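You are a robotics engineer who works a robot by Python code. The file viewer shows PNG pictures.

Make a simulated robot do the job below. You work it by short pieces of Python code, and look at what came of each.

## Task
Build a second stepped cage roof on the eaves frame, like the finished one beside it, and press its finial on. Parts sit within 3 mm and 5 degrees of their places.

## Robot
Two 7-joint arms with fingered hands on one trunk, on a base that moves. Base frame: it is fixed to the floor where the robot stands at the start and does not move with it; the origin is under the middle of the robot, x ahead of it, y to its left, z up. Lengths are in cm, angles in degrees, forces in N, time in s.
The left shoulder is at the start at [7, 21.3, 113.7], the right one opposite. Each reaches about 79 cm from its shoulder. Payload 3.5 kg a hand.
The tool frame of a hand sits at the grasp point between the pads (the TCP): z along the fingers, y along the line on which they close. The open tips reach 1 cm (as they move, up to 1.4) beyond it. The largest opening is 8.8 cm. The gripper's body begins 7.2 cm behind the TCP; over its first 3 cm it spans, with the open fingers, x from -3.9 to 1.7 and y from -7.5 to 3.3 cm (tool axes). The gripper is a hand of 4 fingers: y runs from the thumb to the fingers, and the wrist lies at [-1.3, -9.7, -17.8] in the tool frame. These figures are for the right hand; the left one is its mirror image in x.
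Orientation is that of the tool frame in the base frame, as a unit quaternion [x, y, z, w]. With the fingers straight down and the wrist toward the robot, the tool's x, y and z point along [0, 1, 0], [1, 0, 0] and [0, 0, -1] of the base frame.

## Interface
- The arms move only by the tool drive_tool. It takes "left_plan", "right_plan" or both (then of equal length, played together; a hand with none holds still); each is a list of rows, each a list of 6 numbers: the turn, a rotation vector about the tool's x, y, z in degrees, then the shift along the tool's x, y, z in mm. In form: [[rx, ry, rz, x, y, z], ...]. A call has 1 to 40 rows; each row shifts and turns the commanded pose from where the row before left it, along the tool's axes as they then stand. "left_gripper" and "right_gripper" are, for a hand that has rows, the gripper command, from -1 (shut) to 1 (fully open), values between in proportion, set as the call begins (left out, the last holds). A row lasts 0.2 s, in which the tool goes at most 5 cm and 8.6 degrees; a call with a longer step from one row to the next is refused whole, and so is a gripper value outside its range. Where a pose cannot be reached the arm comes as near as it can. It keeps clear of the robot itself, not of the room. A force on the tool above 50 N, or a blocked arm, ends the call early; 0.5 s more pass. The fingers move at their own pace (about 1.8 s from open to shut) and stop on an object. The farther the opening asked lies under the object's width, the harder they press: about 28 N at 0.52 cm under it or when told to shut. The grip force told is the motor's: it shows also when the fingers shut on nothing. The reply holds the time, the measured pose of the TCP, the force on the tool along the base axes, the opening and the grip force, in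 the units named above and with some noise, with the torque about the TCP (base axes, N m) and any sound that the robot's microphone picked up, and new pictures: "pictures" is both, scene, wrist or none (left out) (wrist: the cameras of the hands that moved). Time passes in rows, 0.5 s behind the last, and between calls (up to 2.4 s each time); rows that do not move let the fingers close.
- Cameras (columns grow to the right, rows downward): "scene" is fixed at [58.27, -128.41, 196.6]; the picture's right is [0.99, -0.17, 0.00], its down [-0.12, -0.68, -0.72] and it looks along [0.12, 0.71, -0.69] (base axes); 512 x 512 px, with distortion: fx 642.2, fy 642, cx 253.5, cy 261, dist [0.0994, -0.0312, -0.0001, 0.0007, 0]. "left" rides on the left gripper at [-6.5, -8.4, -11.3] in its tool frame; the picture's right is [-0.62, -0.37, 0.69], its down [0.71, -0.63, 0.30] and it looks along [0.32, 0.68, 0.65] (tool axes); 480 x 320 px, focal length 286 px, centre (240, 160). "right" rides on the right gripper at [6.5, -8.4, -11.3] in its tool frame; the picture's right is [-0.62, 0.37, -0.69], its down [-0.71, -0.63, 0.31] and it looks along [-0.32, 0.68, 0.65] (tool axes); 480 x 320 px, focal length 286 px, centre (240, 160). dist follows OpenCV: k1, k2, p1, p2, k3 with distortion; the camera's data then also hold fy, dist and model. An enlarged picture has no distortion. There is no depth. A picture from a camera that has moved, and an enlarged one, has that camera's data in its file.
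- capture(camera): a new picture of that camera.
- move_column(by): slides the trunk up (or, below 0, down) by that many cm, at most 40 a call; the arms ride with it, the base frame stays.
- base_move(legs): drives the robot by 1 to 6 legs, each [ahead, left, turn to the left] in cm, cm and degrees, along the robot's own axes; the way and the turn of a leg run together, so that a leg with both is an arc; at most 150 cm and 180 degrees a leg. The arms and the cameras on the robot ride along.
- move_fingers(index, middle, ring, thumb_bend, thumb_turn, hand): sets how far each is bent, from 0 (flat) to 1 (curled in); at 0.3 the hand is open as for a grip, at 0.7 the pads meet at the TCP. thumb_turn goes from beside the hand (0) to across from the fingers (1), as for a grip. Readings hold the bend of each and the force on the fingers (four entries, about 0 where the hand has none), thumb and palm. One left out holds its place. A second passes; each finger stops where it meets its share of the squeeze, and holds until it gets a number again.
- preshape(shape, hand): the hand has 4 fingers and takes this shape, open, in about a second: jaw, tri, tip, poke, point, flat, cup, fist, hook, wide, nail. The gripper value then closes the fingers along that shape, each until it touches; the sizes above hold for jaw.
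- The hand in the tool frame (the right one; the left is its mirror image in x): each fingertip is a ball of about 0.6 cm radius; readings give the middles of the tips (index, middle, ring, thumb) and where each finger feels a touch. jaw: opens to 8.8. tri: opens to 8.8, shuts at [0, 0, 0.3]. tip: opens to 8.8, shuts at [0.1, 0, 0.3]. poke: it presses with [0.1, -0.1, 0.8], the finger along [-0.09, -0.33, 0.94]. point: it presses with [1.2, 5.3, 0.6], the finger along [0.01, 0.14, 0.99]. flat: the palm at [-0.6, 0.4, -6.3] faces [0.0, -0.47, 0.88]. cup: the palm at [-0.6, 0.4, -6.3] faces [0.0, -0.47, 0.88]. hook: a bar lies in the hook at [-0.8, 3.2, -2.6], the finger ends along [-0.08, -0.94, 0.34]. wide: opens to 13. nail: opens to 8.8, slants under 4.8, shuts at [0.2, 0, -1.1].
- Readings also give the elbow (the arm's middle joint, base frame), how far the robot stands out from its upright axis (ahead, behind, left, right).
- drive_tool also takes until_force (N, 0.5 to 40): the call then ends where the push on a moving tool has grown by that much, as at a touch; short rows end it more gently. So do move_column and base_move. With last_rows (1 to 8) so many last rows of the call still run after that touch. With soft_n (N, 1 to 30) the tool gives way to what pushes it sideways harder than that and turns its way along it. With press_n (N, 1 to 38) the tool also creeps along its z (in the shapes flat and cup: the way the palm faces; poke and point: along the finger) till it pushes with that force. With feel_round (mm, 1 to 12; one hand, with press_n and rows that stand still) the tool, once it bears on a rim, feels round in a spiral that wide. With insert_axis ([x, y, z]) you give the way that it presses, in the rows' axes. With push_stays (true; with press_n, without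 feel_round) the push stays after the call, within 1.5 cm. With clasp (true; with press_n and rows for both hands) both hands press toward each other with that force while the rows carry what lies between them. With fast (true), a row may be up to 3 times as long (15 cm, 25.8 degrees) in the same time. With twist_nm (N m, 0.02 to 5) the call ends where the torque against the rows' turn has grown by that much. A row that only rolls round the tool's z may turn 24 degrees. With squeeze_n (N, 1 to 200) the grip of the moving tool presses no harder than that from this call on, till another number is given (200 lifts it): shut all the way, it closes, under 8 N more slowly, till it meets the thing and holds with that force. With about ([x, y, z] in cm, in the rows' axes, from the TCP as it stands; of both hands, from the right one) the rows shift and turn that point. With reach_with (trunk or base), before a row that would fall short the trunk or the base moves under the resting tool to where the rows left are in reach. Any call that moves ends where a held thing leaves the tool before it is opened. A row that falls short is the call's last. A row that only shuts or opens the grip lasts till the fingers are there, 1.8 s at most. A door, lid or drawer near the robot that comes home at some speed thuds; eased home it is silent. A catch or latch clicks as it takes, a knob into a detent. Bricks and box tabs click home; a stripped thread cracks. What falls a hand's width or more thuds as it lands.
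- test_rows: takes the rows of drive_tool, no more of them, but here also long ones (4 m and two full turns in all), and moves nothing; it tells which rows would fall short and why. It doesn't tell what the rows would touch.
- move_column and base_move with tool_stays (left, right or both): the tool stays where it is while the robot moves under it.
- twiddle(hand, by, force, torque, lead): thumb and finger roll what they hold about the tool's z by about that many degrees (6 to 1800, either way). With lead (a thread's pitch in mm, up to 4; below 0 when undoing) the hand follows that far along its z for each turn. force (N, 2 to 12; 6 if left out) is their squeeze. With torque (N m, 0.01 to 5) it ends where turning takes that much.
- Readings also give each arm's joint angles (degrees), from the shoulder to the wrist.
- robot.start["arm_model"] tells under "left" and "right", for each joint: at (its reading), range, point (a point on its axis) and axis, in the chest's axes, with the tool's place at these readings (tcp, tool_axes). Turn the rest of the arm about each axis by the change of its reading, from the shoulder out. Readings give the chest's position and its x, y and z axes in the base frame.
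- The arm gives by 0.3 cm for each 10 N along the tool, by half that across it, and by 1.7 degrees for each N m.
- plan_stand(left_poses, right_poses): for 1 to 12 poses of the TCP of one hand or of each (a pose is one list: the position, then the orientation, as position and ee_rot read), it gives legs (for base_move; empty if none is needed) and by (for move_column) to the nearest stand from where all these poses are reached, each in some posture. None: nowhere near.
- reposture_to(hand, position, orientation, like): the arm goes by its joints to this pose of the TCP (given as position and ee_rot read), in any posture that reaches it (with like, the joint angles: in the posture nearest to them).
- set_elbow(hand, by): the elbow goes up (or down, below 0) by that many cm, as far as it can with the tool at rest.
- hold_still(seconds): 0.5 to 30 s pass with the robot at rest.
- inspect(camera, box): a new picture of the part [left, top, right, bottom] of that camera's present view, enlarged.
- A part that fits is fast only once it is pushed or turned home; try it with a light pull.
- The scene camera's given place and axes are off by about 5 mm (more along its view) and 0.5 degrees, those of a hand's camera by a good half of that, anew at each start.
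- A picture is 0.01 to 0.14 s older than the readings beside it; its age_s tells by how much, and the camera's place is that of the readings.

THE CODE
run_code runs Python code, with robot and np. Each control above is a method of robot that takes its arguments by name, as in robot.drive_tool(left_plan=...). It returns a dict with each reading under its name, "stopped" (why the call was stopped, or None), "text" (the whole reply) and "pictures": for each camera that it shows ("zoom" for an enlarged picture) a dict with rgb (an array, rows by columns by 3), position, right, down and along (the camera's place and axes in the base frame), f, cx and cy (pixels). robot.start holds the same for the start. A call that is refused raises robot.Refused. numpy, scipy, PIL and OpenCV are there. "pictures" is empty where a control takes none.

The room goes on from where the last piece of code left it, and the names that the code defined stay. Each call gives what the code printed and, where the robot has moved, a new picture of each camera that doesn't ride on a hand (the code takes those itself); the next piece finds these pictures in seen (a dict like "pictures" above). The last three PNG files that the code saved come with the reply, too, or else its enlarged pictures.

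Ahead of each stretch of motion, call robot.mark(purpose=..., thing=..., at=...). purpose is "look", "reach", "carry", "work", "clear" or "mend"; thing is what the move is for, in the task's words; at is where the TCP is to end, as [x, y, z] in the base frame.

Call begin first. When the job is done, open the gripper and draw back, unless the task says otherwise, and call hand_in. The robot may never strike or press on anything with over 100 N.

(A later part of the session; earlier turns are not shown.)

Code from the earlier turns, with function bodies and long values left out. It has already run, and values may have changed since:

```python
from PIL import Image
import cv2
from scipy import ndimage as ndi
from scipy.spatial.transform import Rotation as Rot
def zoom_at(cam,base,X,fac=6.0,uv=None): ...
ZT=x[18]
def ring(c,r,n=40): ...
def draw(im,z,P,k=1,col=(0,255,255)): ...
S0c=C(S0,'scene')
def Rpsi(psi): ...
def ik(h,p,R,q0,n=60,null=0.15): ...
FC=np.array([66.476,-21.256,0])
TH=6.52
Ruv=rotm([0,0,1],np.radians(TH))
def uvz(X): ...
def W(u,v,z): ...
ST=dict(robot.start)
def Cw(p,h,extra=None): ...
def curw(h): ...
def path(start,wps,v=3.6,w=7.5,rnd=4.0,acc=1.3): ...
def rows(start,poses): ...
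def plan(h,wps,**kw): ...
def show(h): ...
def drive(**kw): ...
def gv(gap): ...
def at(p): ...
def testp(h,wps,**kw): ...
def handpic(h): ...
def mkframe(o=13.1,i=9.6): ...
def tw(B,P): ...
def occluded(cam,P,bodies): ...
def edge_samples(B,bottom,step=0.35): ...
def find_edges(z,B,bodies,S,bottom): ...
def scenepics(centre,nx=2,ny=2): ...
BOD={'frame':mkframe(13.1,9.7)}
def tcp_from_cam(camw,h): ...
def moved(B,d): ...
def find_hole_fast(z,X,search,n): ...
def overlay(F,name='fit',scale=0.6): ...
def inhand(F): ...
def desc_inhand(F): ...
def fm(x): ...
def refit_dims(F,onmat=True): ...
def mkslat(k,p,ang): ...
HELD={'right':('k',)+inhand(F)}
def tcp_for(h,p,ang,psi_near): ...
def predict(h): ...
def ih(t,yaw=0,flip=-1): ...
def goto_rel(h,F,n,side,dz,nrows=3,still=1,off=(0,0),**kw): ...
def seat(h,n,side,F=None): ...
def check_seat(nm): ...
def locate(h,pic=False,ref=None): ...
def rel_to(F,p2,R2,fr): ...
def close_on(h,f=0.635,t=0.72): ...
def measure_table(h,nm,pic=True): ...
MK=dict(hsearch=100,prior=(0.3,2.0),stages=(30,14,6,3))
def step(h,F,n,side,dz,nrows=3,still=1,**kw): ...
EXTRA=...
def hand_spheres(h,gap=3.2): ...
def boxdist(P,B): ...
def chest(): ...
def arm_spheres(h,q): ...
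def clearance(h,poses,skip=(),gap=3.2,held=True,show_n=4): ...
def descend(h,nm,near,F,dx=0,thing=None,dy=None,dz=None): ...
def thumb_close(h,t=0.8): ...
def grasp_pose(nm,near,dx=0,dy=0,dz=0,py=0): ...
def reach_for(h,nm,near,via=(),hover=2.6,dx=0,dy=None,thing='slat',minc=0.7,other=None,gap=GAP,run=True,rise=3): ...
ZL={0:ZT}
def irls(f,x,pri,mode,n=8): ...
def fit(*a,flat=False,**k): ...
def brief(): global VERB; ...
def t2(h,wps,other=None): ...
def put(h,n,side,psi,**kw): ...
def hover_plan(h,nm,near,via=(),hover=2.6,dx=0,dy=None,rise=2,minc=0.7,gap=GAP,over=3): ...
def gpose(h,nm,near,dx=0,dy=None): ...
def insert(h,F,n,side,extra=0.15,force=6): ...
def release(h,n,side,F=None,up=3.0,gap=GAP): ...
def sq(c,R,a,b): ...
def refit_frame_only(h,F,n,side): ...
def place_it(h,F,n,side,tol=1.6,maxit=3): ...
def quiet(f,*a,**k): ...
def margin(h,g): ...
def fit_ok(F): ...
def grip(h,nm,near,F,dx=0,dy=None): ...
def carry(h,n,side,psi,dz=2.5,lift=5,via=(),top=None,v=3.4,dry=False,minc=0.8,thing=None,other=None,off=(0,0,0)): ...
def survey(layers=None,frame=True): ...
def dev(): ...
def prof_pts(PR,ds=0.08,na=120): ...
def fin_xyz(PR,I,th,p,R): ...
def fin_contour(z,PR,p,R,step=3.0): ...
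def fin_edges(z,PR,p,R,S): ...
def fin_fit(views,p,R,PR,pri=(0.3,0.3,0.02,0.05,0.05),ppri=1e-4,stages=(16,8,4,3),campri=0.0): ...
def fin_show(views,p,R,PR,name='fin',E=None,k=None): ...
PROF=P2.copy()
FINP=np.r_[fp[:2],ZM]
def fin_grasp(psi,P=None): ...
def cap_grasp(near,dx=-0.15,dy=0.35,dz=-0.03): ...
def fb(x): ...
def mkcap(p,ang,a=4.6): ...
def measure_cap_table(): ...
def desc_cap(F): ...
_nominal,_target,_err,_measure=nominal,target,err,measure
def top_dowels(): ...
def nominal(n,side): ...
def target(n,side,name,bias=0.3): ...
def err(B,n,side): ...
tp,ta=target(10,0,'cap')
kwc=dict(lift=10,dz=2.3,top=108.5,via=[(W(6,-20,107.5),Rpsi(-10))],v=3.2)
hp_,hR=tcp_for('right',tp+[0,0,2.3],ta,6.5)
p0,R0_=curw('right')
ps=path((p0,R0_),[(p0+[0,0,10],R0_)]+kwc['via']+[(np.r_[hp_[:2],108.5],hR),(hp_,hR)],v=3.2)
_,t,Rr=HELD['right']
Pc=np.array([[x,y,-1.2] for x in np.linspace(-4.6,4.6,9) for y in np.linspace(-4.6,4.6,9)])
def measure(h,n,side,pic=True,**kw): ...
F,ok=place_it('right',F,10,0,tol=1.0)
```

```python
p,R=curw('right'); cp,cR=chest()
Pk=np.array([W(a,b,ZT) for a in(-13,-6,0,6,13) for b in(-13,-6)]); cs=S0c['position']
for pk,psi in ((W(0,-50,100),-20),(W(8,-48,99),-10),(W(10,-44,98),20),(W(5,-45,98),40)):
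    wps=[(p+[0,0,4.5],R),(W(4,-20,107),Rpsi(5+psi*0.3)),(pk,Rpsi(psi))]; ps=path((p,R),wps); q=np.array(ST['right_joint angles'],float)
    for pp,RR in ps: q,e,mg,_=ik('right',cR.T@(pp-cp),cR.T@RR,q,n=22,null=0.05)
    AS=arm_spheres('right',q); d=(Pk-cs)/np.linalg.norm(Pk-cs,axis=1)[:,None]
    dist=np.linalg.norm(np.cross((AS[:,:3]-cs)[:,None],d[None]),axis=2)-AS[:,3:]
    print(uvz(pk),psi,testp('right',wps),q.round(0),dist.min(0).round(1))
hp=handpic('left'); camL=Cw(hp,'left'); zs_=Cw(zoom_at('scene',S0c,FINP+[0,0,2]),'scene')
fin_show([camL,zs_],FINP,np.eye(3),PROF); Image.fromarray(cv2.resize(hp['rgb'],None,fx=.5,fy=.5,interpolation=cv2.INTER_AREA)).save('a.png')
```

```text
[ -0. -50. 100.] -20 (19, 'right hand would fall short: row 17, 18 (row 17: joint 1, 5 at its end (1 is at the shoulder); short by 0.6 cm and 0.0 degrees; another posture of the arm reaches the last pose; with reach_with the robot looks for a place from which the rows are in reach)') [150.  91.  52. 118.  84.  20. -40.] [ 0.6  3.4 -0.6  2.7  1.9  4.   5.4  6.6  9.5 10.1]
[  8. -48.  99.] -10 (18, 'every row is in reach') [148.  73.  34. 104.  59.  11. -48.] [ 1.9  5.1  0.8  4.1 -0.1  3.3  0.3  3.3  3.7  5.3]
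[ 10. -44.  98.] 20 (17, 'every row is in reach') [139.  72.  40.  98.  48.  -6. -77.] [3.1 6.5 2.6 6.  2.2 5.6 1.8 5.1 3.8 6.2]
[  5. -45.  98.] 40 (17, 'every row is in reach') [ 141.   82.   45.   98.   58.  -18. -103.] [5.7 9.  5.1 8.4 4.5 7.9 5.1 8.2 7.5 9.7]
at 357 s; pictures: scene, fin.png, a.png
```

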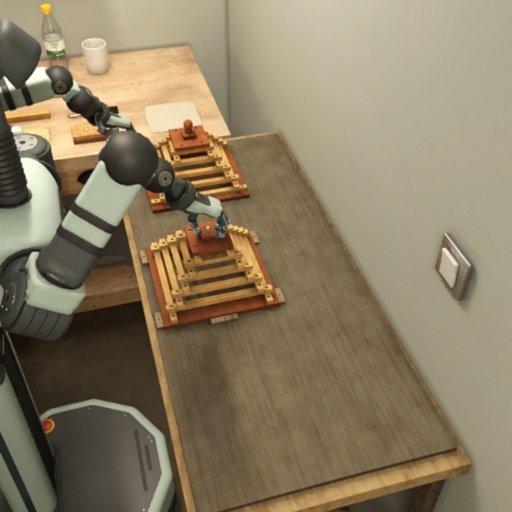

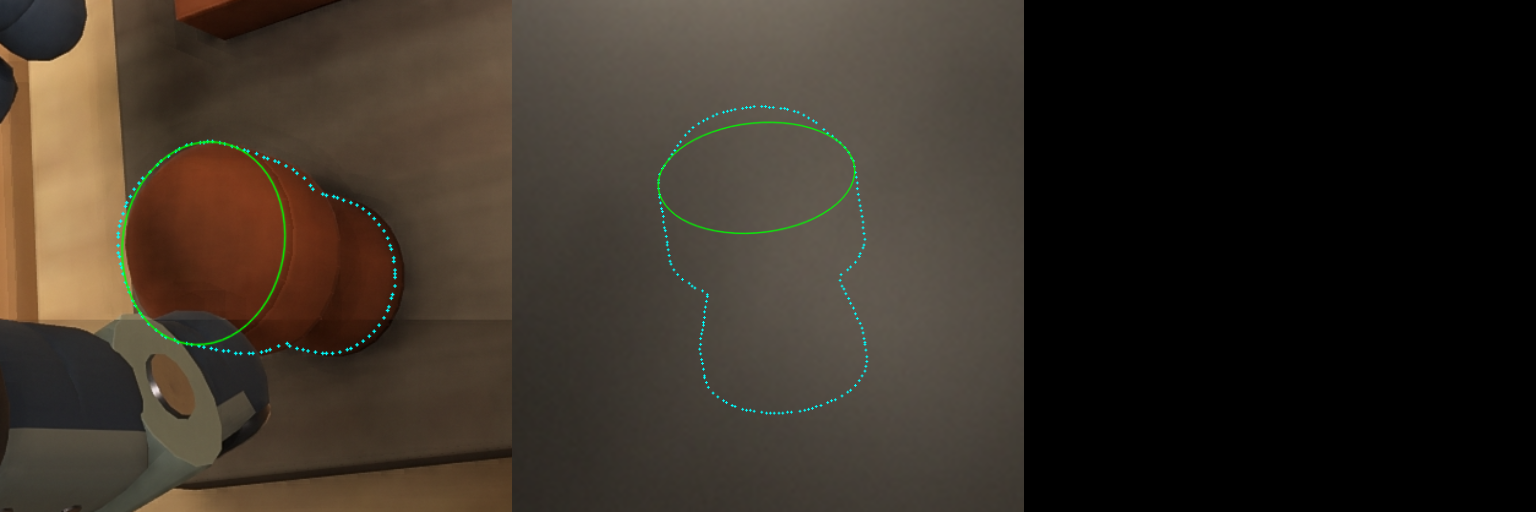

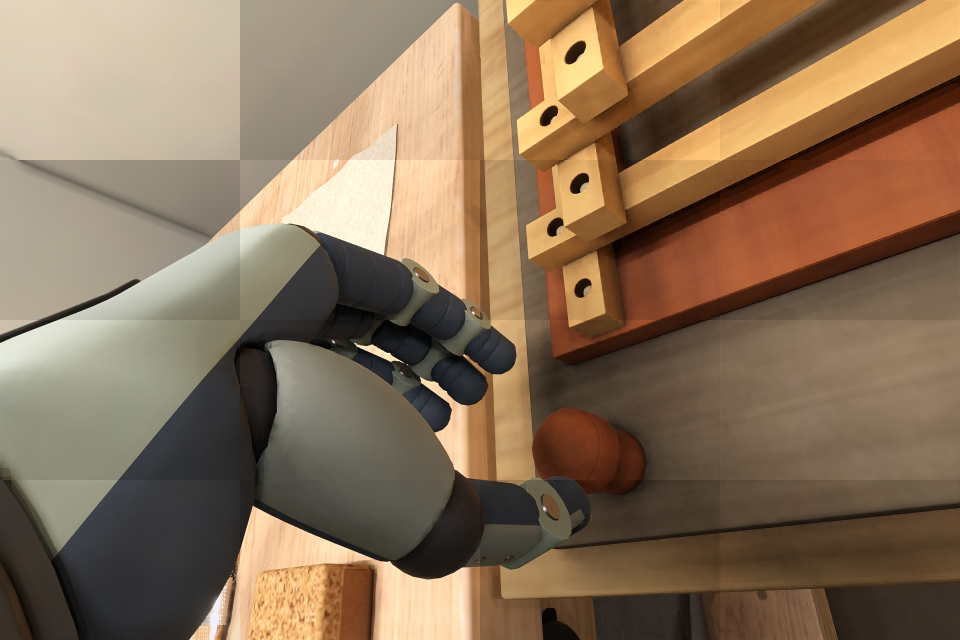

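```python
B0=BOD['cap']; B=mkcap(np.r_[B0['p'][:2],ZL[10]],np.degrees(np.arctan2(B0['R'][1,0],B0['R'][0,0]))); BOD['cap']=B; HELD.pop('right')
p,R=curw('right'); pk=W(5,-45,98)
wps=[(p+[0,0,5],R),(W(4,-20,107),Rpsi(17)),(pk,Rpsi(40))]; ps=path((p,R),wps); clearance('right',ps[1:],gap=4.9)
robot.mark(purpose='clear',thing='cap',at=at(pk))
drive(right_plan=[[0.]*6]*2+rows((p,R),ps),right_gripper=gv(4.9)); show('right')
def fin_inhand(cam,fp,fR):
    p,R=tcp_from_cam(cam,'left'); t=R.T@(fp-p); ax=R.T@fR[:,2]
    print(' finial in tool: base',t.round(2),'head',(t+2.3*ax).round(2),'lean x %.2f y %.2f'%tuple(np.degrees(ax[:2]))); return t,R.T@fR
hp=handpic('left'); camL=Cw(hp,'left')
fp,fR,_,E=fin_fit([camL],FINP,np.eye(3),PROF,pri=(0.3,0.3,0.12,0.05,0.05),stages=(20,10,5,3,3)); fin_inhand(camL,fp,fR)
zs_=Cw(zoom_at('scene',S0c,FINP+[0,0,2]),'scene'); fin_show([camL,zs_],fp,fR,PROF); print(ST['left_fingertips'])
```

```text
clear: cap (2.0, 'thumb', 0); a (3.3, 'tip', 0); n (3.8, 'thumb', 0); o (4.8, 'tip', 0) of 16
right t 363.1 uvz [  5.08 -44.94  97.79] psi 40.00 tilt [-0.16  0.2 ] F [0.4, -0.2, 0.2] T [-0.01, 0.02, -0.04] gap 4.8 grip 0.0 ff [0.0, 0.0, 0.1, 0.0, 0.1, 0.0] 
   q [151.7, 81.1, 32.4, 99.4, 55.8, -18.5, -100.7] stop: None
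 finial [-12.79  51.32  89.16] tilt [-0. -0.] 163/166 
 finial in tool: base [ 0.09 -0.51  4.87] head [ 0.09 -0.51  2.57] lean x -0.06 y -0.05
[[-0.52, 2.44, 0.41], [0.88, 2.4, 0.31], [2.3, 2.35, 0.03], [0.01, -2.4, 0.2]]
at 363 s; pictures: scene, fin.png
```

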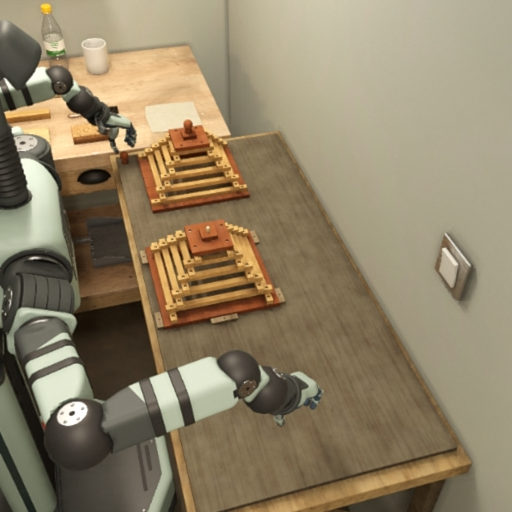

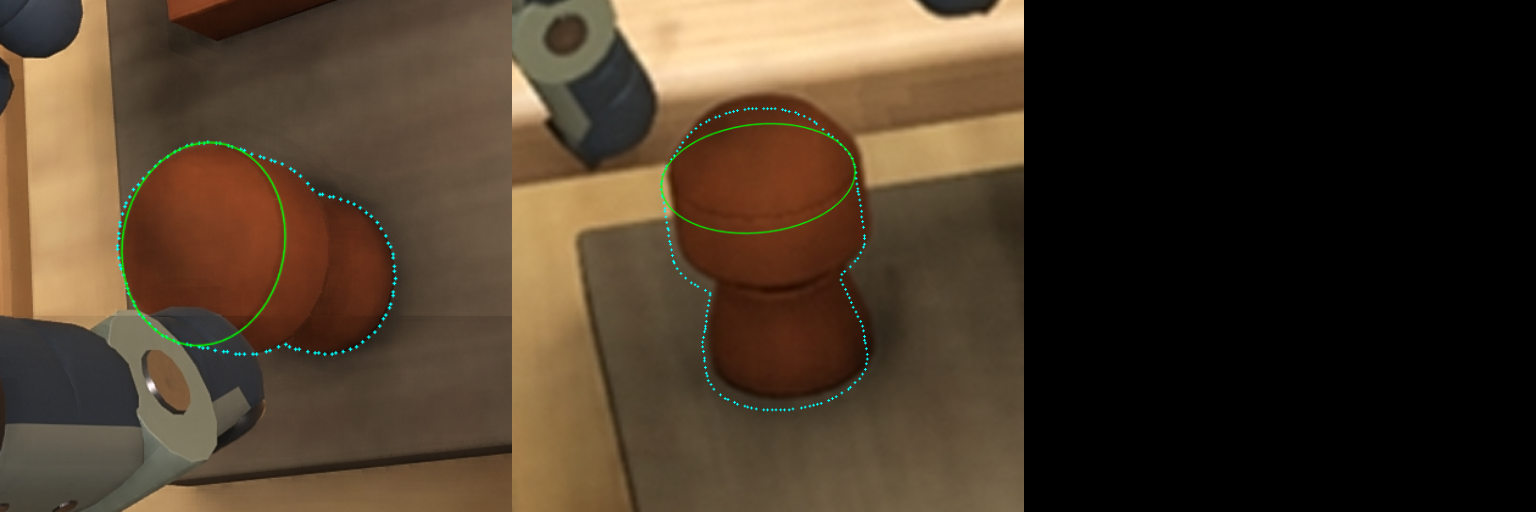

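```python
t,_=fin_inhand(camL,fp,fR); d=10*(t-[0,0,2.3]-[0.15,-0.15,0.30]); print(d)
fr=np.sin(np.arange(0,5)/4*np.pi/2); a=np.minimum(1,fr*1.6)
pl=[[0,0,0,float(d[0]*(a[i+1]-a[i])),float(d[1]*(a[i+1]-a[i])),float(d[2]*(fr[i+1]-fr[i]))] for i in range(4)]
robot.mark(purpose='reach',thing='finial',at=at(fin_grasp(35)[0]))
drive(left_plan=pl+[[0.]*6],squeeze_n=8); show('left')
hp=handpic('left'); camL=Cw(hp,'left')
fp,fR,_,E=fin_fit([camL],FINP,np.eye(3),PROF,pri=(0.3,0.3,0.12,0.05,0.05),stages=(24,12,5,3,3)); t,_=fin_inhand(camL,fp,fR)
zs_=Cw(zoom_at('scene',S0c,FINP+[0,0,2]),'scene'); fin_show([camL,zs_],fp,fR,PROF)
```

```text
finial in tool: base [ 0.09 -0.51  4.87] head [ 0.09 -0.51  2.57] lean x -0.06 y -0.05
[-0.55976619 -3.62792946 22.74322081]
left t 364.6 uvz [-12.66  51.22  91.83] psi 35.13 tilt [0. 0.] F [-0.3, -0.1, 0.2] T [0.0, 0.0, 0.02] gap 3.6 grip 0.2 ff [0.0, 0.0, 0.0, 0.0, 0.1, 0.0] 
   q [89.5, 122.4, 90.1, 119.7, 55.4, 14.9, -69.0] stop: None
 finial [-12.81  51.32  89.29] tilt [-0.  0.] 203/216 
 finial in tool: base [ 0.08 -0.21  2.64] head [ 0.08 -0.21  0.34] lean x 0.04 y -0.07
at 365 s; pictures: scene, fin.png
```

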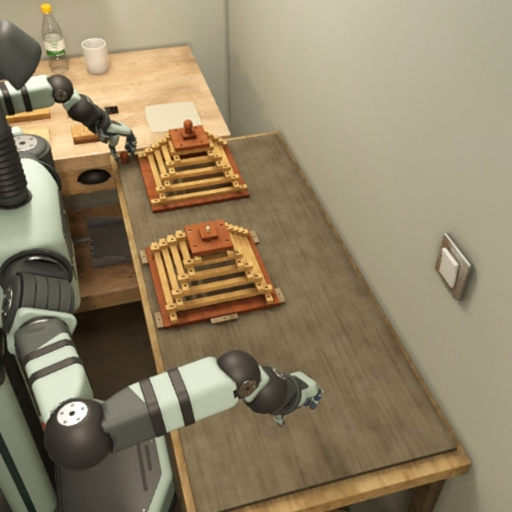

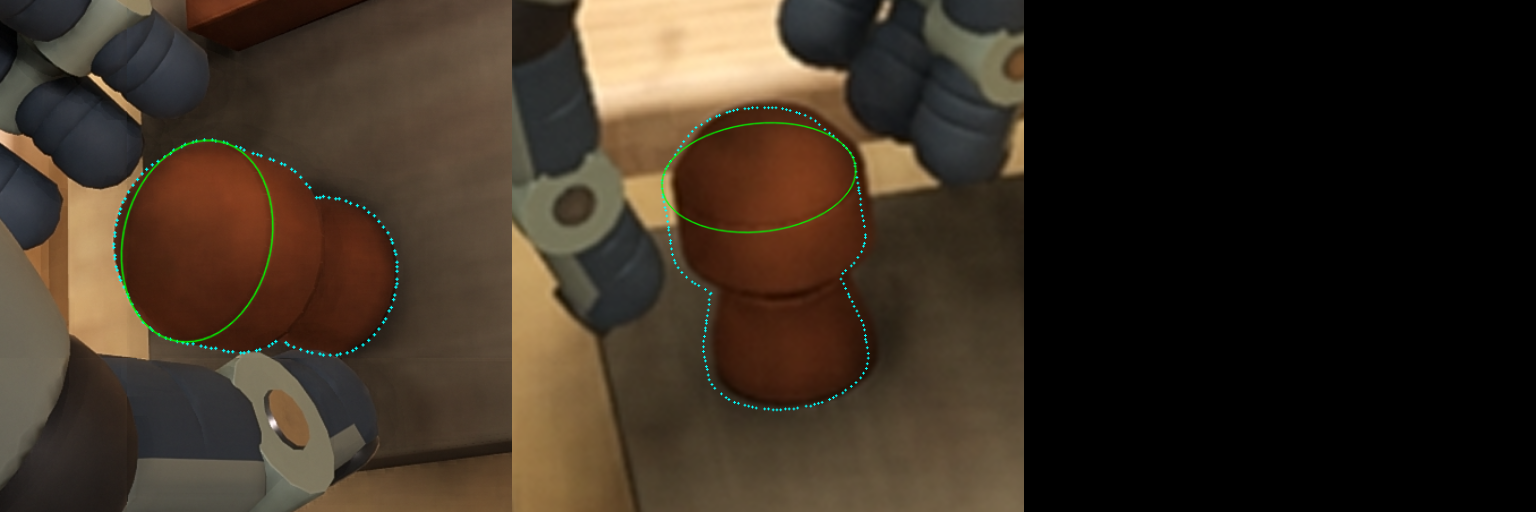

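```python
drive(left_plan=[[0.]*6]*6,left_gripper=gv(1.65),squeeze_n=8); show('left'); print(ST['left_fingertips'],ST['left_bend'],ST.get('left_touch'))
hp=handpic('left'); camL=Cw(hp,'left')
fp,fR,_,E=fin_fit([camL],fp,np.eye(3),PROF,pri=(0.3,0.3,0.06,3,3),stages=(24,12,5,3,3)); t,Rr=fin_inhand(camL,fp,fR)
zs_=Cw(zoom_at('scene',S0c,FINP+[0,0,2]),'scene'); fin_show([camL,zs_],fp,fR,PROF)
f2=fin_fit([zs_],FINP,np.eye(3),PROF,pri=(0.3,0.3,0.01,3,3),stages=(24,12,5,3,3))
```

```text
left t 366.8 uvz [-12.66  51.25  91.78] psi 35.13 tilt [0. 0.] F [-0.4, -0.5, 0.2] T [-0.01, 0.03, 0.0] gap 1.81 grip 5.6 ff [4.2, 1.4, 0.0, 0.0, 5.7, 0.0] 
   q [89.5, 122.4, 90.0, 119.6, 55.2, 14.9, -69.2] stop: None
[[-0.5, 1.37, 0.38], [0.97, 1.42, 0.32], [2.34, 0.83, -0.01], [-0.06, -1.72, 0.19]] [0.63, 0.63, 0.68, 0.6, 1.0] [[-0.31, 1.08, 0.23], [0.74, 0.86, 0.24], None, [-0.02, -1.35, 0.06]]
 finial [-12.87  51.41  89.29] tilt [-0.1 -0.8] 107/107 
 finial in tool: base [ 0.16 -0.24  2.58] head [ 0.14 -0.27  0.28] lean x -0.69 y -0.54
 finial [-12.78  51.62  89.19] tilt [-2.6 -4.3] 39/41
at 367 s; pictures: scene, fin.png
```

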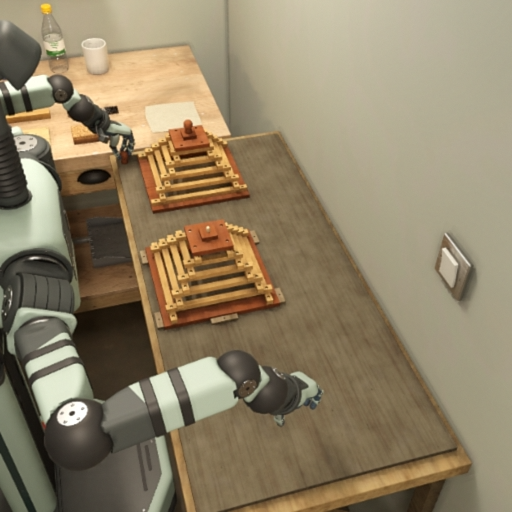

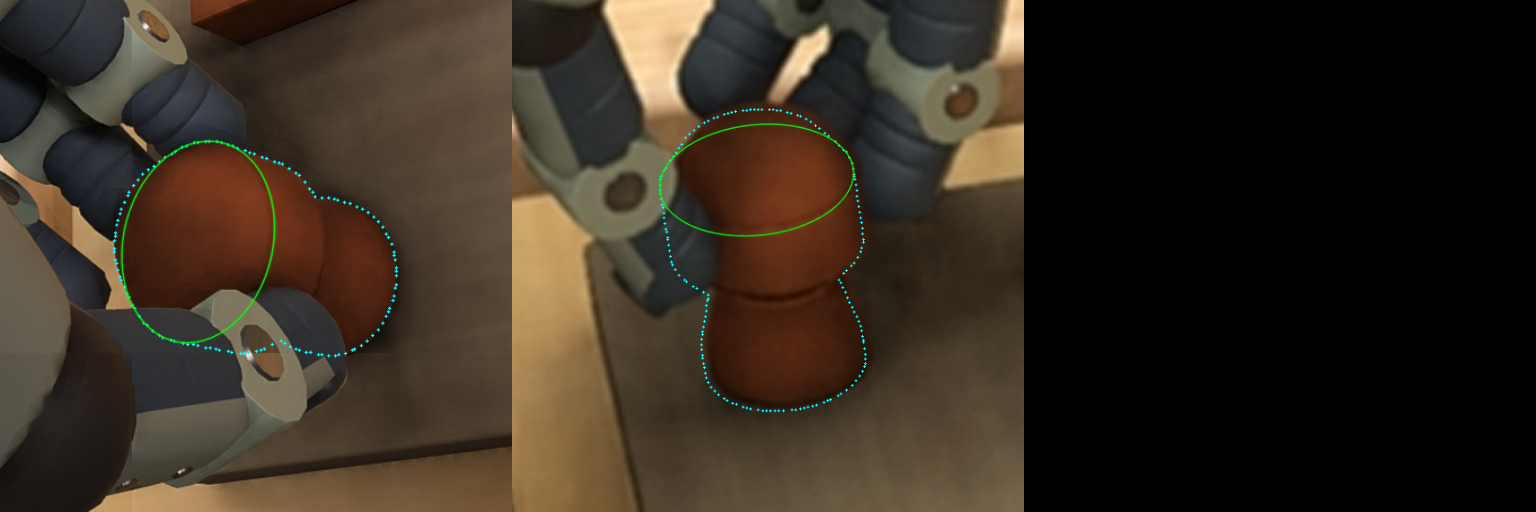

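```python
EXTRA.pop('finial',None); FH=(t.copy(),Rr.copy())
sp=[Cw(zoom_at('scene',S0c,BOD['cap']['p']),'scene')]
Fc=fit(None,sp,'cap',flat=True,stages=(14,8,6)); BOD['cap']=Fc['B']; B=BOD['cap']; print('cap',uvz(B['p']).round(3),np.degrees(np.arctan2(B['R'][1,0],B['R'][0,0]))-TH)
quiet(survey,[1,2,3,4,5,6,7,8,9],frame=False); dev()
z=sp[0]; im=cv2.resize(np.ascontiguousarray(z['rgb']),None,fx=2,fy=2,interpolation=cv2.INTER_CUBIC)
for zz_,rr in((1.2,.4),(2.2,.4),(2.45,.28)): draw(im,z,ring(tw(B,np.array([0,0,zz_])),rr),k=2,col=(0,255,0))
Image.fromarray(im).save('a.png')
def fin_tcp(base,psi):
    t,Rr=FH; R=Rpsi(psi); ax=R@Rr[:,2]; w=np.cross(ax,[0,0,1.]); R=Rot.from_rotvec(w).as_matrix()@R
    return base-R@t,R
PEG=tw(B,np.array([0,0,1.2])); p,R=curw('left')
for psi in (-5,):
    hp_,hR=fin_tcp(PEG+[0,0,2.5],psi); print(uvz(hp_),margin('left',(hp_,hR)),margin('left',(hp_-[0,0,2.6],hR)))
    wps=[(p+[0,0,7],R),(W(-11,34,104),Rpsi(-5)),(W(1,17,110),Rpsi(-15)),(hp_+[0,0,2.3],hR),(hp_,hR)]
    print(testp('left',wps+[(hp_-[0,0,2.7],hR)],v=3.3)); ps=path((p,R),wps,v=3.3); clearance('left',ps,gap=2.2,show_n=5)
    print([round(float(min(boxdist(np.array([R_@FH[0]+p_]),b).min() for b in list(BOD.values())+list(EXTRA.values()))),1) for p_,R_ in ps])
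```

```text
edges s:cap 133/140 | holes s:cap0 0.1 s:cap1 0.1 s:cap2 0.1 s:cap3 0.1
 body d [ 0.   -0.01 -0.   -0.    0.   -0.01] sd [0.003 0.004 0.    0.001 0.001 0.043] | cam d [0. 0. 0. 0. 0. 0.] sd [0.12 0.12 0.12 0.15 0.15 0.15]
cap [  0.103  -0.054 102.377] -0.0060966518145999515
k (1, -1) [[-0.2, 0.1], [-0.2, 0.1]]; h (1, 1) [[-0.2, -0.4], [-0.2, -0.4]]; c (2, -1) [[0.1, -0.2], [0.1, -0.4]]; f (2, 1) [[-0.3, -0.2], [-0.3, -0.0]]; m (3, -1) [[0.1, -0.6], [-0.5, -0.6]]; i (3, 1) [[0.3, -0.8], [-0.5, -0.8]]; p (4, -1) [[0.1, -1.0], [0.1, -0.6]]; e (4, 1) [[-0.7, -0.9], [-0.7, -0.2]]; l (5, -1) [[0.2, -1.2], [-0.4, -1.2]]; b (5, 1) [[0.2, -0.9], [-0.4, -0.9]]; r (6, -1) [[0.2, -1.1], [0.2, -1.3]]; d (6, 1) [[-0.1, -1.3], [-0.1, -1.0]]; q (7, -1) [[0.5, -0.9], [0.2, -0.9]]; g (7, 1) [[0.4, -1.4], [0.2, -1.4]]; o (8, -1) [[0.7, -0.8], [0.7, -1.1]]; j (8, 1) [[0.5, -0.9], [0.5, -0.9]]; n (9, -1) [[0.2, -0.3], [0.5, -0.3]]; a (9, 1) [[0.2, -0.9], [0.5, -0.9]]; 
[  0.33925639  -0.23673519 108.66015159] (array([145.,  21.,  69., 125.,  61.,  -5.,   4.]), np.float64(0.0), np.float64(18.6)) (array([142.,  20.,  67., 127.,  60.,  -1.,   6.]), np.float64(0.0), np.float64(16.5))
(24, 'left hand would fall short: row 12, 13, 14, 15, 16, 17, 18, 19, 20, 21, 22, 23 (row 12: joint 3, 5 at its end (1 is at the shoulder); short by 2.1 cm and 1.0 degrees; another posture of the arm reaches the last pose; with reach_with the robot looks for a place from which the rows are in reach)')
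 clear: model (1.6, 'tip', 0); cap (3.1, 'thumb', 22); a (5.8, 'tip', 22); n (6.2, 'thumb', 22); j (7.3, 'tip', 22) of 23
[4.0, 4.2, 5.3, 6.4, 6.9, 7.9, 8.4, 8.5, 7.5, 7.2, 7.6, 8.5, 10.4, 12.7, 14.7, 12.6, 10.2, 7.7, 6.1, 4.7, 3.5, 2.0, 1.3]
at 367 s; pictures: scene, a.png
```

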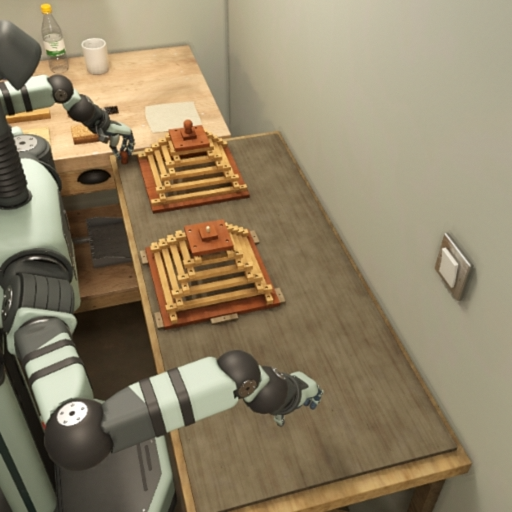

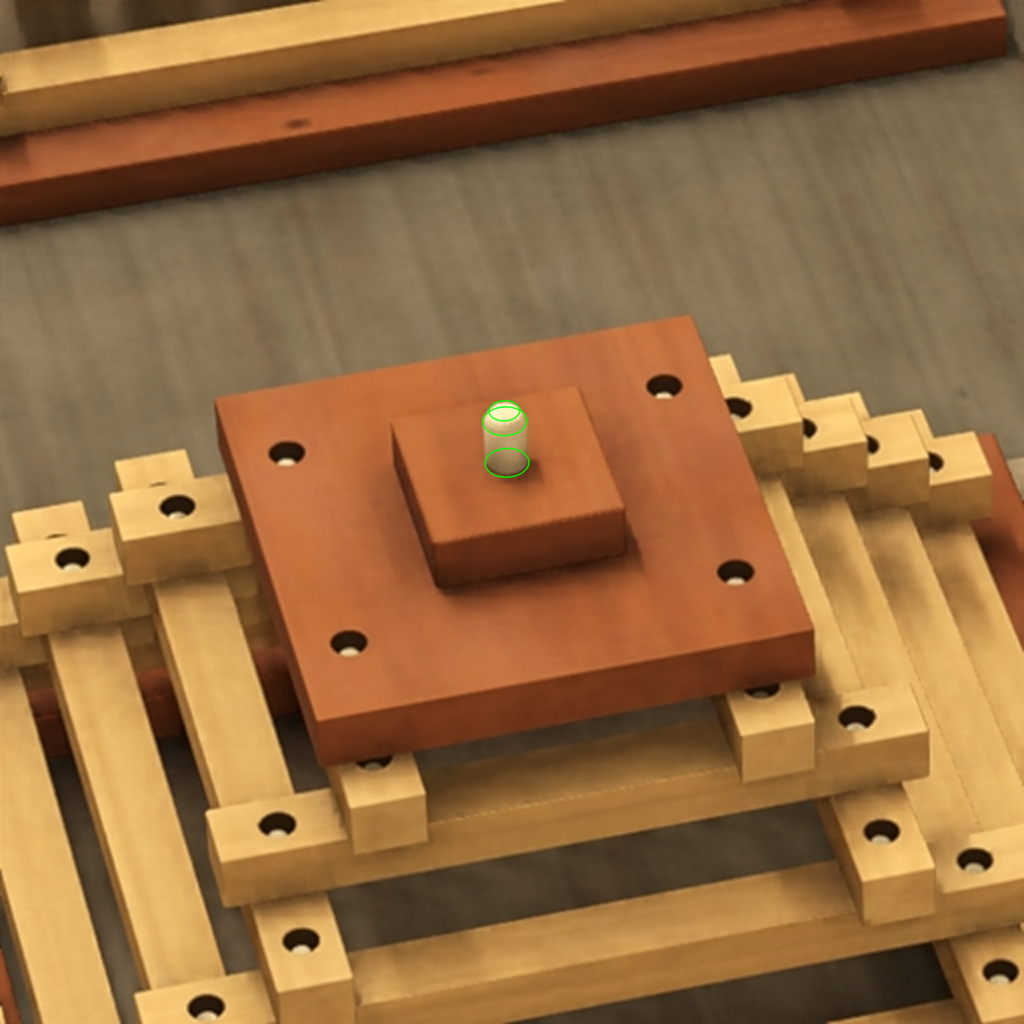

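```python
p,R=curw('left')
for psi,via in ((-15,[(W(-10,34,103),Rpsi(-20)),(W(3,18,109),Rpsi(-25))]),(-20,[(W(-10,34,103),Rpsi(-25)),(W(2,17,109),Rpsi(-30))]),(-10,[(W(-9,32,103),Rpsi(-20)),(W(4,18,108),Rpsi(-18))])):
    hp_,hR=fin_tcp(PEG+[0,0,2.5],psi); print(psi,margin('left',(hp_,hR)),margin('left',(hp_-[0,0,2.6],hR)))
    wps=[(p+[0,0,6],R)]+via+[(hp_+[0,0,2.0],hR),(hp_,hR)]
    print(testp('left',wps+[(hp_-[0,0,2.7],hR)],v=3.3)); ps=path((p,R),wps,v=3.3); clearance('left',ps[2:],gap=2.2,show_n=3)
    print([round(float(min(boxdist(np.array([R_@FH[0]+p_]),b).min() for b in list(BOD.values())+list(EXTRA.values()))),1) for p_,R_ in ps])
```

```text
-15 (array([141.,  26.,  72., 126.,  60.,  -4.,  -8.]), np.float64(0.0), np.float64(18.4)) (array([138.,  26.,  71., 128.,  59.,   1.,  -7.]), np.float64(0.0), np.float64(16.3))
(25, 'every row is in reach')
 clear: cap (3.1, 'thumb', 22); model (4.4, 'dip', 8); a (5.8, 'tip', 22) of 23
[4.0, 4.2, 5.1, 5.8, 6.0, 6.8, 7.2, 7.3, 7.3, 6.7, 5.9, 5.6, 6.2, 7.7, 9.9, 12.4, 14.1, 12.0, 9.6, 7.3, 5.6, 4.6, 3.2, 2.0, 1.3]
-20 (array([139.,  29.,  74., 125.,  59.,  -4., -15.]), np.float64(0.0), np.float64(18.6)) (array([135.,  28.,  73., 127.,  59.,   1., -14.]), np.float64(0.0), np.float64(16.5))
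(26, 'every row is in reach')
 clear: cap (3.1, 'thumb', 22); model (4.4, 'tip', 0); a (5.8, 'tip', 22) of 23
[4.0, 4.2, 5.1, 5.8, 5.9, 6.6, 7.1, 7.3, 7.3, 7.2, 6.2, 5.8, 6.2, 7.2, 9.2, 11.8, 14.5, 12.3, 9.9, 7.5, 5.7, 4.6, 3.2, 2.0, 1.3]
-10 (array([143.,  23.,  70., 126.,  60.,  -5.,  -2.]), np.float64(0.0), np.float64(18.4)) (array([140.,  23.,  69., 128.,  59.,   0.,  -0.]), np.float64(0.0), np.float64(16.3))
(25, 'every row is in reach')
 clear: cap (3.1, 'thumb', 21); model (4.0, 'dip', 7); a (5.8, 'tip', 21) of 22
[4.0, 4.2, 5.1, 5.8, 5.9, 6.7, 6.8, 6.7, 6.2, 5.4, 5.2, 5.7, 7.1, 9.3, 11.9, 13.6, 11.5, 9.3, 7.1, 5.3, 4.5, 3.2, 2.1, 1.3]
at 367 s; pictures: scene
```

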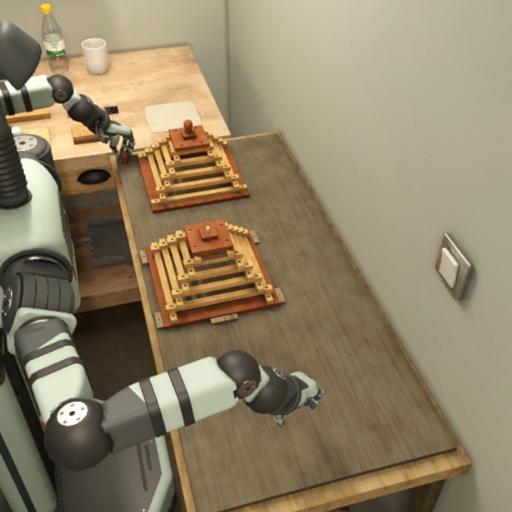

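```python
PSF=-15; hp_,hR=fin_tcp(PEG+[0,0,2.5],PSF); p,R=curw('left')
wps=[(p+[0,0,6],R),(W(-10,34,103),Rpsi(-20)),(W(3,18,109),Rpsi(-25)),(hp_+[0,0,2.0],hR),(hp_,hR)]
robot.mark(purpose='carry',thing='finial',at=at(hp_-[0,0,2.0]))
drive(left_plan=plan('left',wps,v=3.3)+[[0.]*6]); show('left'); print(ST['left_fingertips'],ST['left_bend'],ST.get('left_touch'))
def fin_edges(z,PR,p,R,S):
    I,th,uv,n=fin_contour(z,PR,p,R); h,w=z['rgb'].shape[:2]
    ok=(uv[:,0]>S+6)&(uv[:,0]<w-S-6)&(uv[:,1]>S+6)&(uv[:,1]<h-S-6); I,th,uv,n=I[ok],th[ok],uv[ok],n[ok]
    if not len(I): return None
    s=np.arange(-S-5,S+5.01,0.5); t=np.c_[-n[:,1],n[:,0]]
    Q=uv[:,None,None]+s[None,:,None,None]*n[:,None,None]+np.array([-1.5,0,1.5])[None,None,:,None]*t[:,None,None]-0.5
    C=cv2.remap(z['rgb'],Q[...,0].reshape(len(I),-1).astype(np.float32),Q[...,1].reshape(len(I),-1).astype(np.float32),cv2.INTER_LINEAR).astype(float).reshape(len(I),len(s),3,3).mean(2)
    g=np.linalg.norm(ndi.gaussian_filter1d(C,2.0,axis=1,order=1),axis=2)*2; red=(C[...,0]+3)/(C[...,1]+3)
    good=(np.roll(red,7,1)>1.7)&(np.roll(red,-7,1)>1.08)&(np.roll(C[...,0]-C[...,2],-7,1)>8)
    pk=(g>=np.roll(g,1,1))&(g>np.roll(g,-1,1))&(abs(s)<=S)&good; sc=np.where(pk,np.minimum(g,10+0.1*g)*np.exp(-0.5*(s/S)**2),0); k=np.clip(sc.argmax(1),1,len(s)-2); i=np.arange(len(I))
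    a,b,c=g[i,k-1],g[i,k],g[i,k+1]; off=s[k]+0.5*np.clip(0.5*(a-c)/np.minimum(a-2*b+c,-1e-6),-1,1); ok=sc[i,k]>2.0
    return dict(I=I[ok],th=th[ok],uv=(uv+off[:,None]*n)[ok],n=n[ok])
def fin_measure(pri=(0.15,0.15,0.1,3,3),stages=(16,8,4,3,3)):
    global FH,PEG
    hp=handpic('left'); sp=[Cw(zoom_at('scene',S0c,BOD['cap']['p']+[0,0,2]),'scene')]
    p,R=curw('left'); BOD['fin']=dict(name='fin',p=p+R@FH[0],R=R@FH[1],boxes=[((0,0,1.9),(1.15,1.15,1.9))],edges=[],holes=np.zeros((0,3)),track=False)
    try: F=fit(hp,sp,'cap',stages=(20,10,5,3),prior=(0.05,0.1),camprior=(0.25,0.15))
    finally: BOD.pop('fin')
    F['hpic']=hp; p,R=F['tcp']; PEG=tw(F['B'],np.array([0,0,1.2]))
    fp,fR,_,E=fin_fit([F['cam']]+sp,p+R@FH[0],R@FH[1],PROF,pri=pri,stages=stages); FH=fin_inhand(F['cam'],fp,fR)
    F['fp'],F['fR']=fp,fR; print(' base - peg foot mm',(10*(fp-PEG)@Ruv).round(1),'peg',uvz(PEG).round(2))
    overlay(F); fin_show([F['cam']]+sp,fp,fR,PROF); return F
F=fin_measure()
```

```text
left t 373.2 uvz [  0.19  -0.27 108.66] psi -15.21 tilt [-0.68 -0.81] F [-0.1, 1.2, 0.3] T [-0.01, -0.01, 0.02] gap 1.56 grip 2.1 ff [1.8, 0.8, 0.0, 0.0, 2.6, 0.0] 
   q [133.5, 28.8, 82.4, 126.4, 69.2, -2.6, -9.1] stop: None
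[[-0.5, 1.36, 0.39], [0.97, 1.42, 0.32], [2.34, 0.83, -0.01], [0.04, -1.92, 0.25]] [0.62, 0.63, 0.69, 0.61, 1.0] [[-0.36, 0.96, 0.41], [0.7, 0.95, 0.34], None, [0.02, -1.34, 0.3]]
 edges h:frame 50/60 h:h 10/14 h:c 42/42 h:f 16/16 h:i 12/15 h:p 40/40 h:e 11/11 h:b 13/15 h:l 27/27 h:d 12/12 h:r 57/57 h:g 15/17 h:q 49/49 h:o 35/36 h:a 6/11 h:n 2/4 h:cap 108/124 s:cap 118/125 | holes h:g0 1.0 h:q0 0.1 h:o0 0.4 h:cap0 1.2 h:cap1 0.5 h:cap2 0.6 s:cap0 0.1 s:cap1 0.1 s:cap2 0.2 s:cap3 0.3
 body d [ 0.01  0.   -0.02 -0.04  0.1   0.03] sd [0.002 0.004 0.004 0.046 0.046 0.029] | cam d [-0.01 -0.1  -0.04  0.24  0.15 -0.09] sd [0.01 0.01 0.   0.01 0.02 0.02]
 finial [ -0.01  -0.06 106.03] tilt [-1.6  1.8] 103/132 57/70 
 finial in tool: base [ 0.14 -0.23  2.66] head [ 0.16 -0.34  0.36] lean x 0.36 y -2.70
 base - peg foot mm [-1.2 -0.1 24.7] peg [  0.11  -0.05 103.56]
at 373 s; pictures: scene, fit.png, fin.png
```

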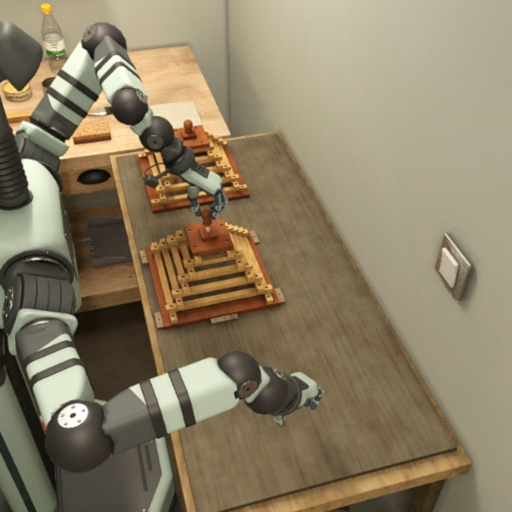

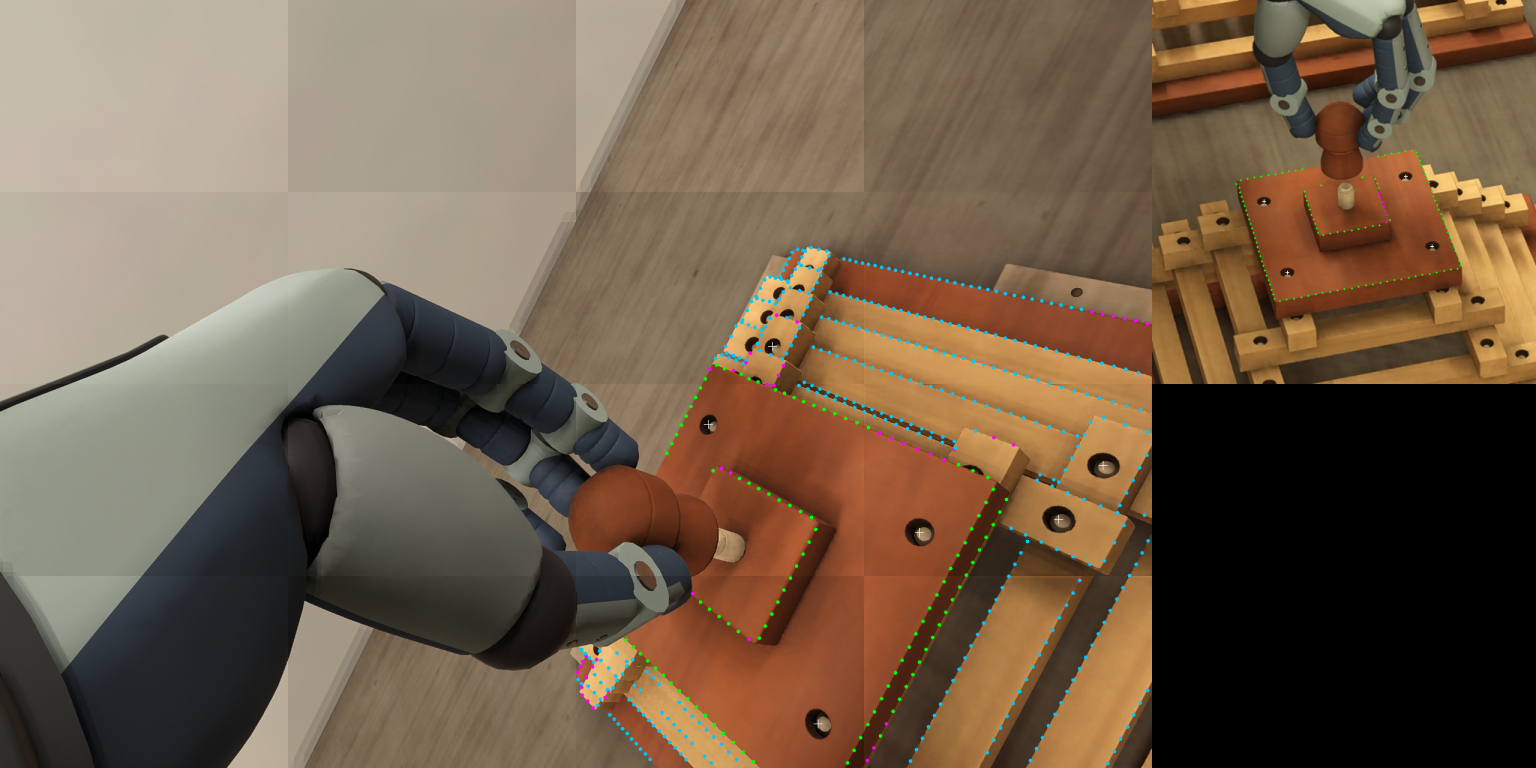

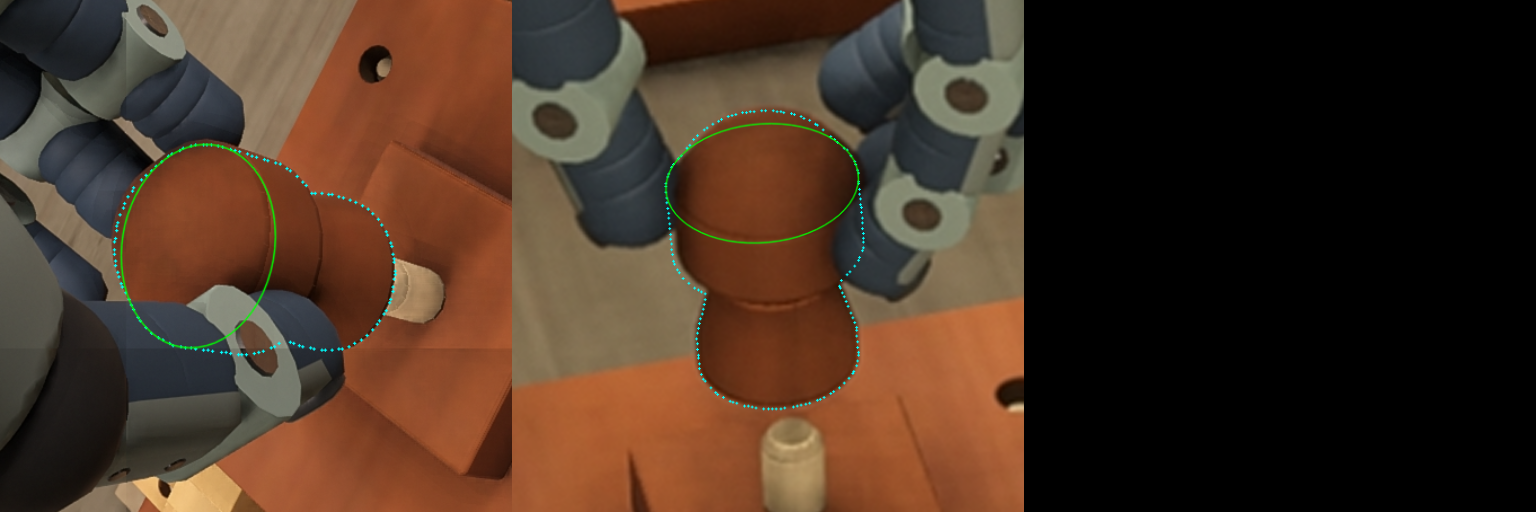

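```python
def fin_goto(F,dz,nrows=3,gain=1.0):
    p,R=F['tcp']; ax=F['fR'][:,2]; w=np.cross(ax,[0,0,1.])*gain; R2=Rot.from_rotvec(w).as_matrix()@R; p2=PEG+[0,0,dz]-R2@FH[0]
    return rel_to(F,p2,R2,np.sin(np.arange(1,nrows+1)/nrows*np.pi/2))
pl=fin_goto(F,1.65,gain=0.6); print(np.array(pl).sum(0).round(2))
drive(left_plan=pl+[[0.]*6]*2,left_gripper=gv(1.2),squeeze_n=8); show('left'); print(ST['left_fingertips'],ST['left_bend'],ST.get('left_touch'))
F=fin_measure()
```

```text
[ 1.28  0.63 -0.02  0.27  1.83  8.27]
left t 374.4 uvz [  0.45  -0.31 107.96] psi -15.12 tilt [-1.72  0.55] F [0.1, -0.3, -0.5] T [-0.01, 0.01, 0.0] gap 1.57 grip 6.1 ff [4.0, 1.7, 0.0, 0.0, 5.9, 0.0] 
   q [132.9, 27.1, 81.5, 125.4, 69.4, -2.7, -9.4] stop: None
[[-0.5, 1.24, 0.39], [1.0, 1.41, 0.38], [2.34, 0.83, -0.01], [0.01, -1.67, 0.3]] [0.63, 0.63, 0.69, 0.61, 1.0] [[-0.36, 1.0, 0.33], [0.77, 0.94, 0.32], None, [-0.02, -1.21, 0.27]]
 edges h:frame 51/61 h:h 10/14 h:c 43/43 h:f 15/15 h:i 12/14 h:m 2/2 h:p 39/40 h:e 11/11 h:b 13/15 h:l 27/27 h:r 55/57 h:g 15/17 h:q 51/51 h:o 35/35 h:a 5/10 h:n 1/3 h:cap 113/123 s:cap 115/119 | holes h:g0 1.0 h:q0 0.2 h:o0 0.4 h:cap0 1.3 h:cap1 0.5 h:cap2 0.7 s:cap0 0.2 s:cap1 0.1 s:cap2 0.3 s:cap3 0.4
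 body d [ 0.01  0.01 -0.02 -0.04  0.1   0.04] sd [0.002 0.003 0.004 0.046 0.046 0.029] | cam d [ 0.05 -0.19 -0.08  0.24  0.17 -0.15] sd [0.01 0.01 0.   0.01 0.02 0.02]
 finial [  0.07  -0.08 105.31] tilt [-0.3 -0.8] 102/127 54/64 
 finial in tool: base [ 0.19 -0.25  2.64] head [ 0.17 -0.32  0.34] lean x -0.55 y -1.78
 base - peg foot mm [-0.4 -0.3 17.5] peg [  0.11  -0.05 103.56]
at 374 s; pictures: scene, fit.png, fin.png
```

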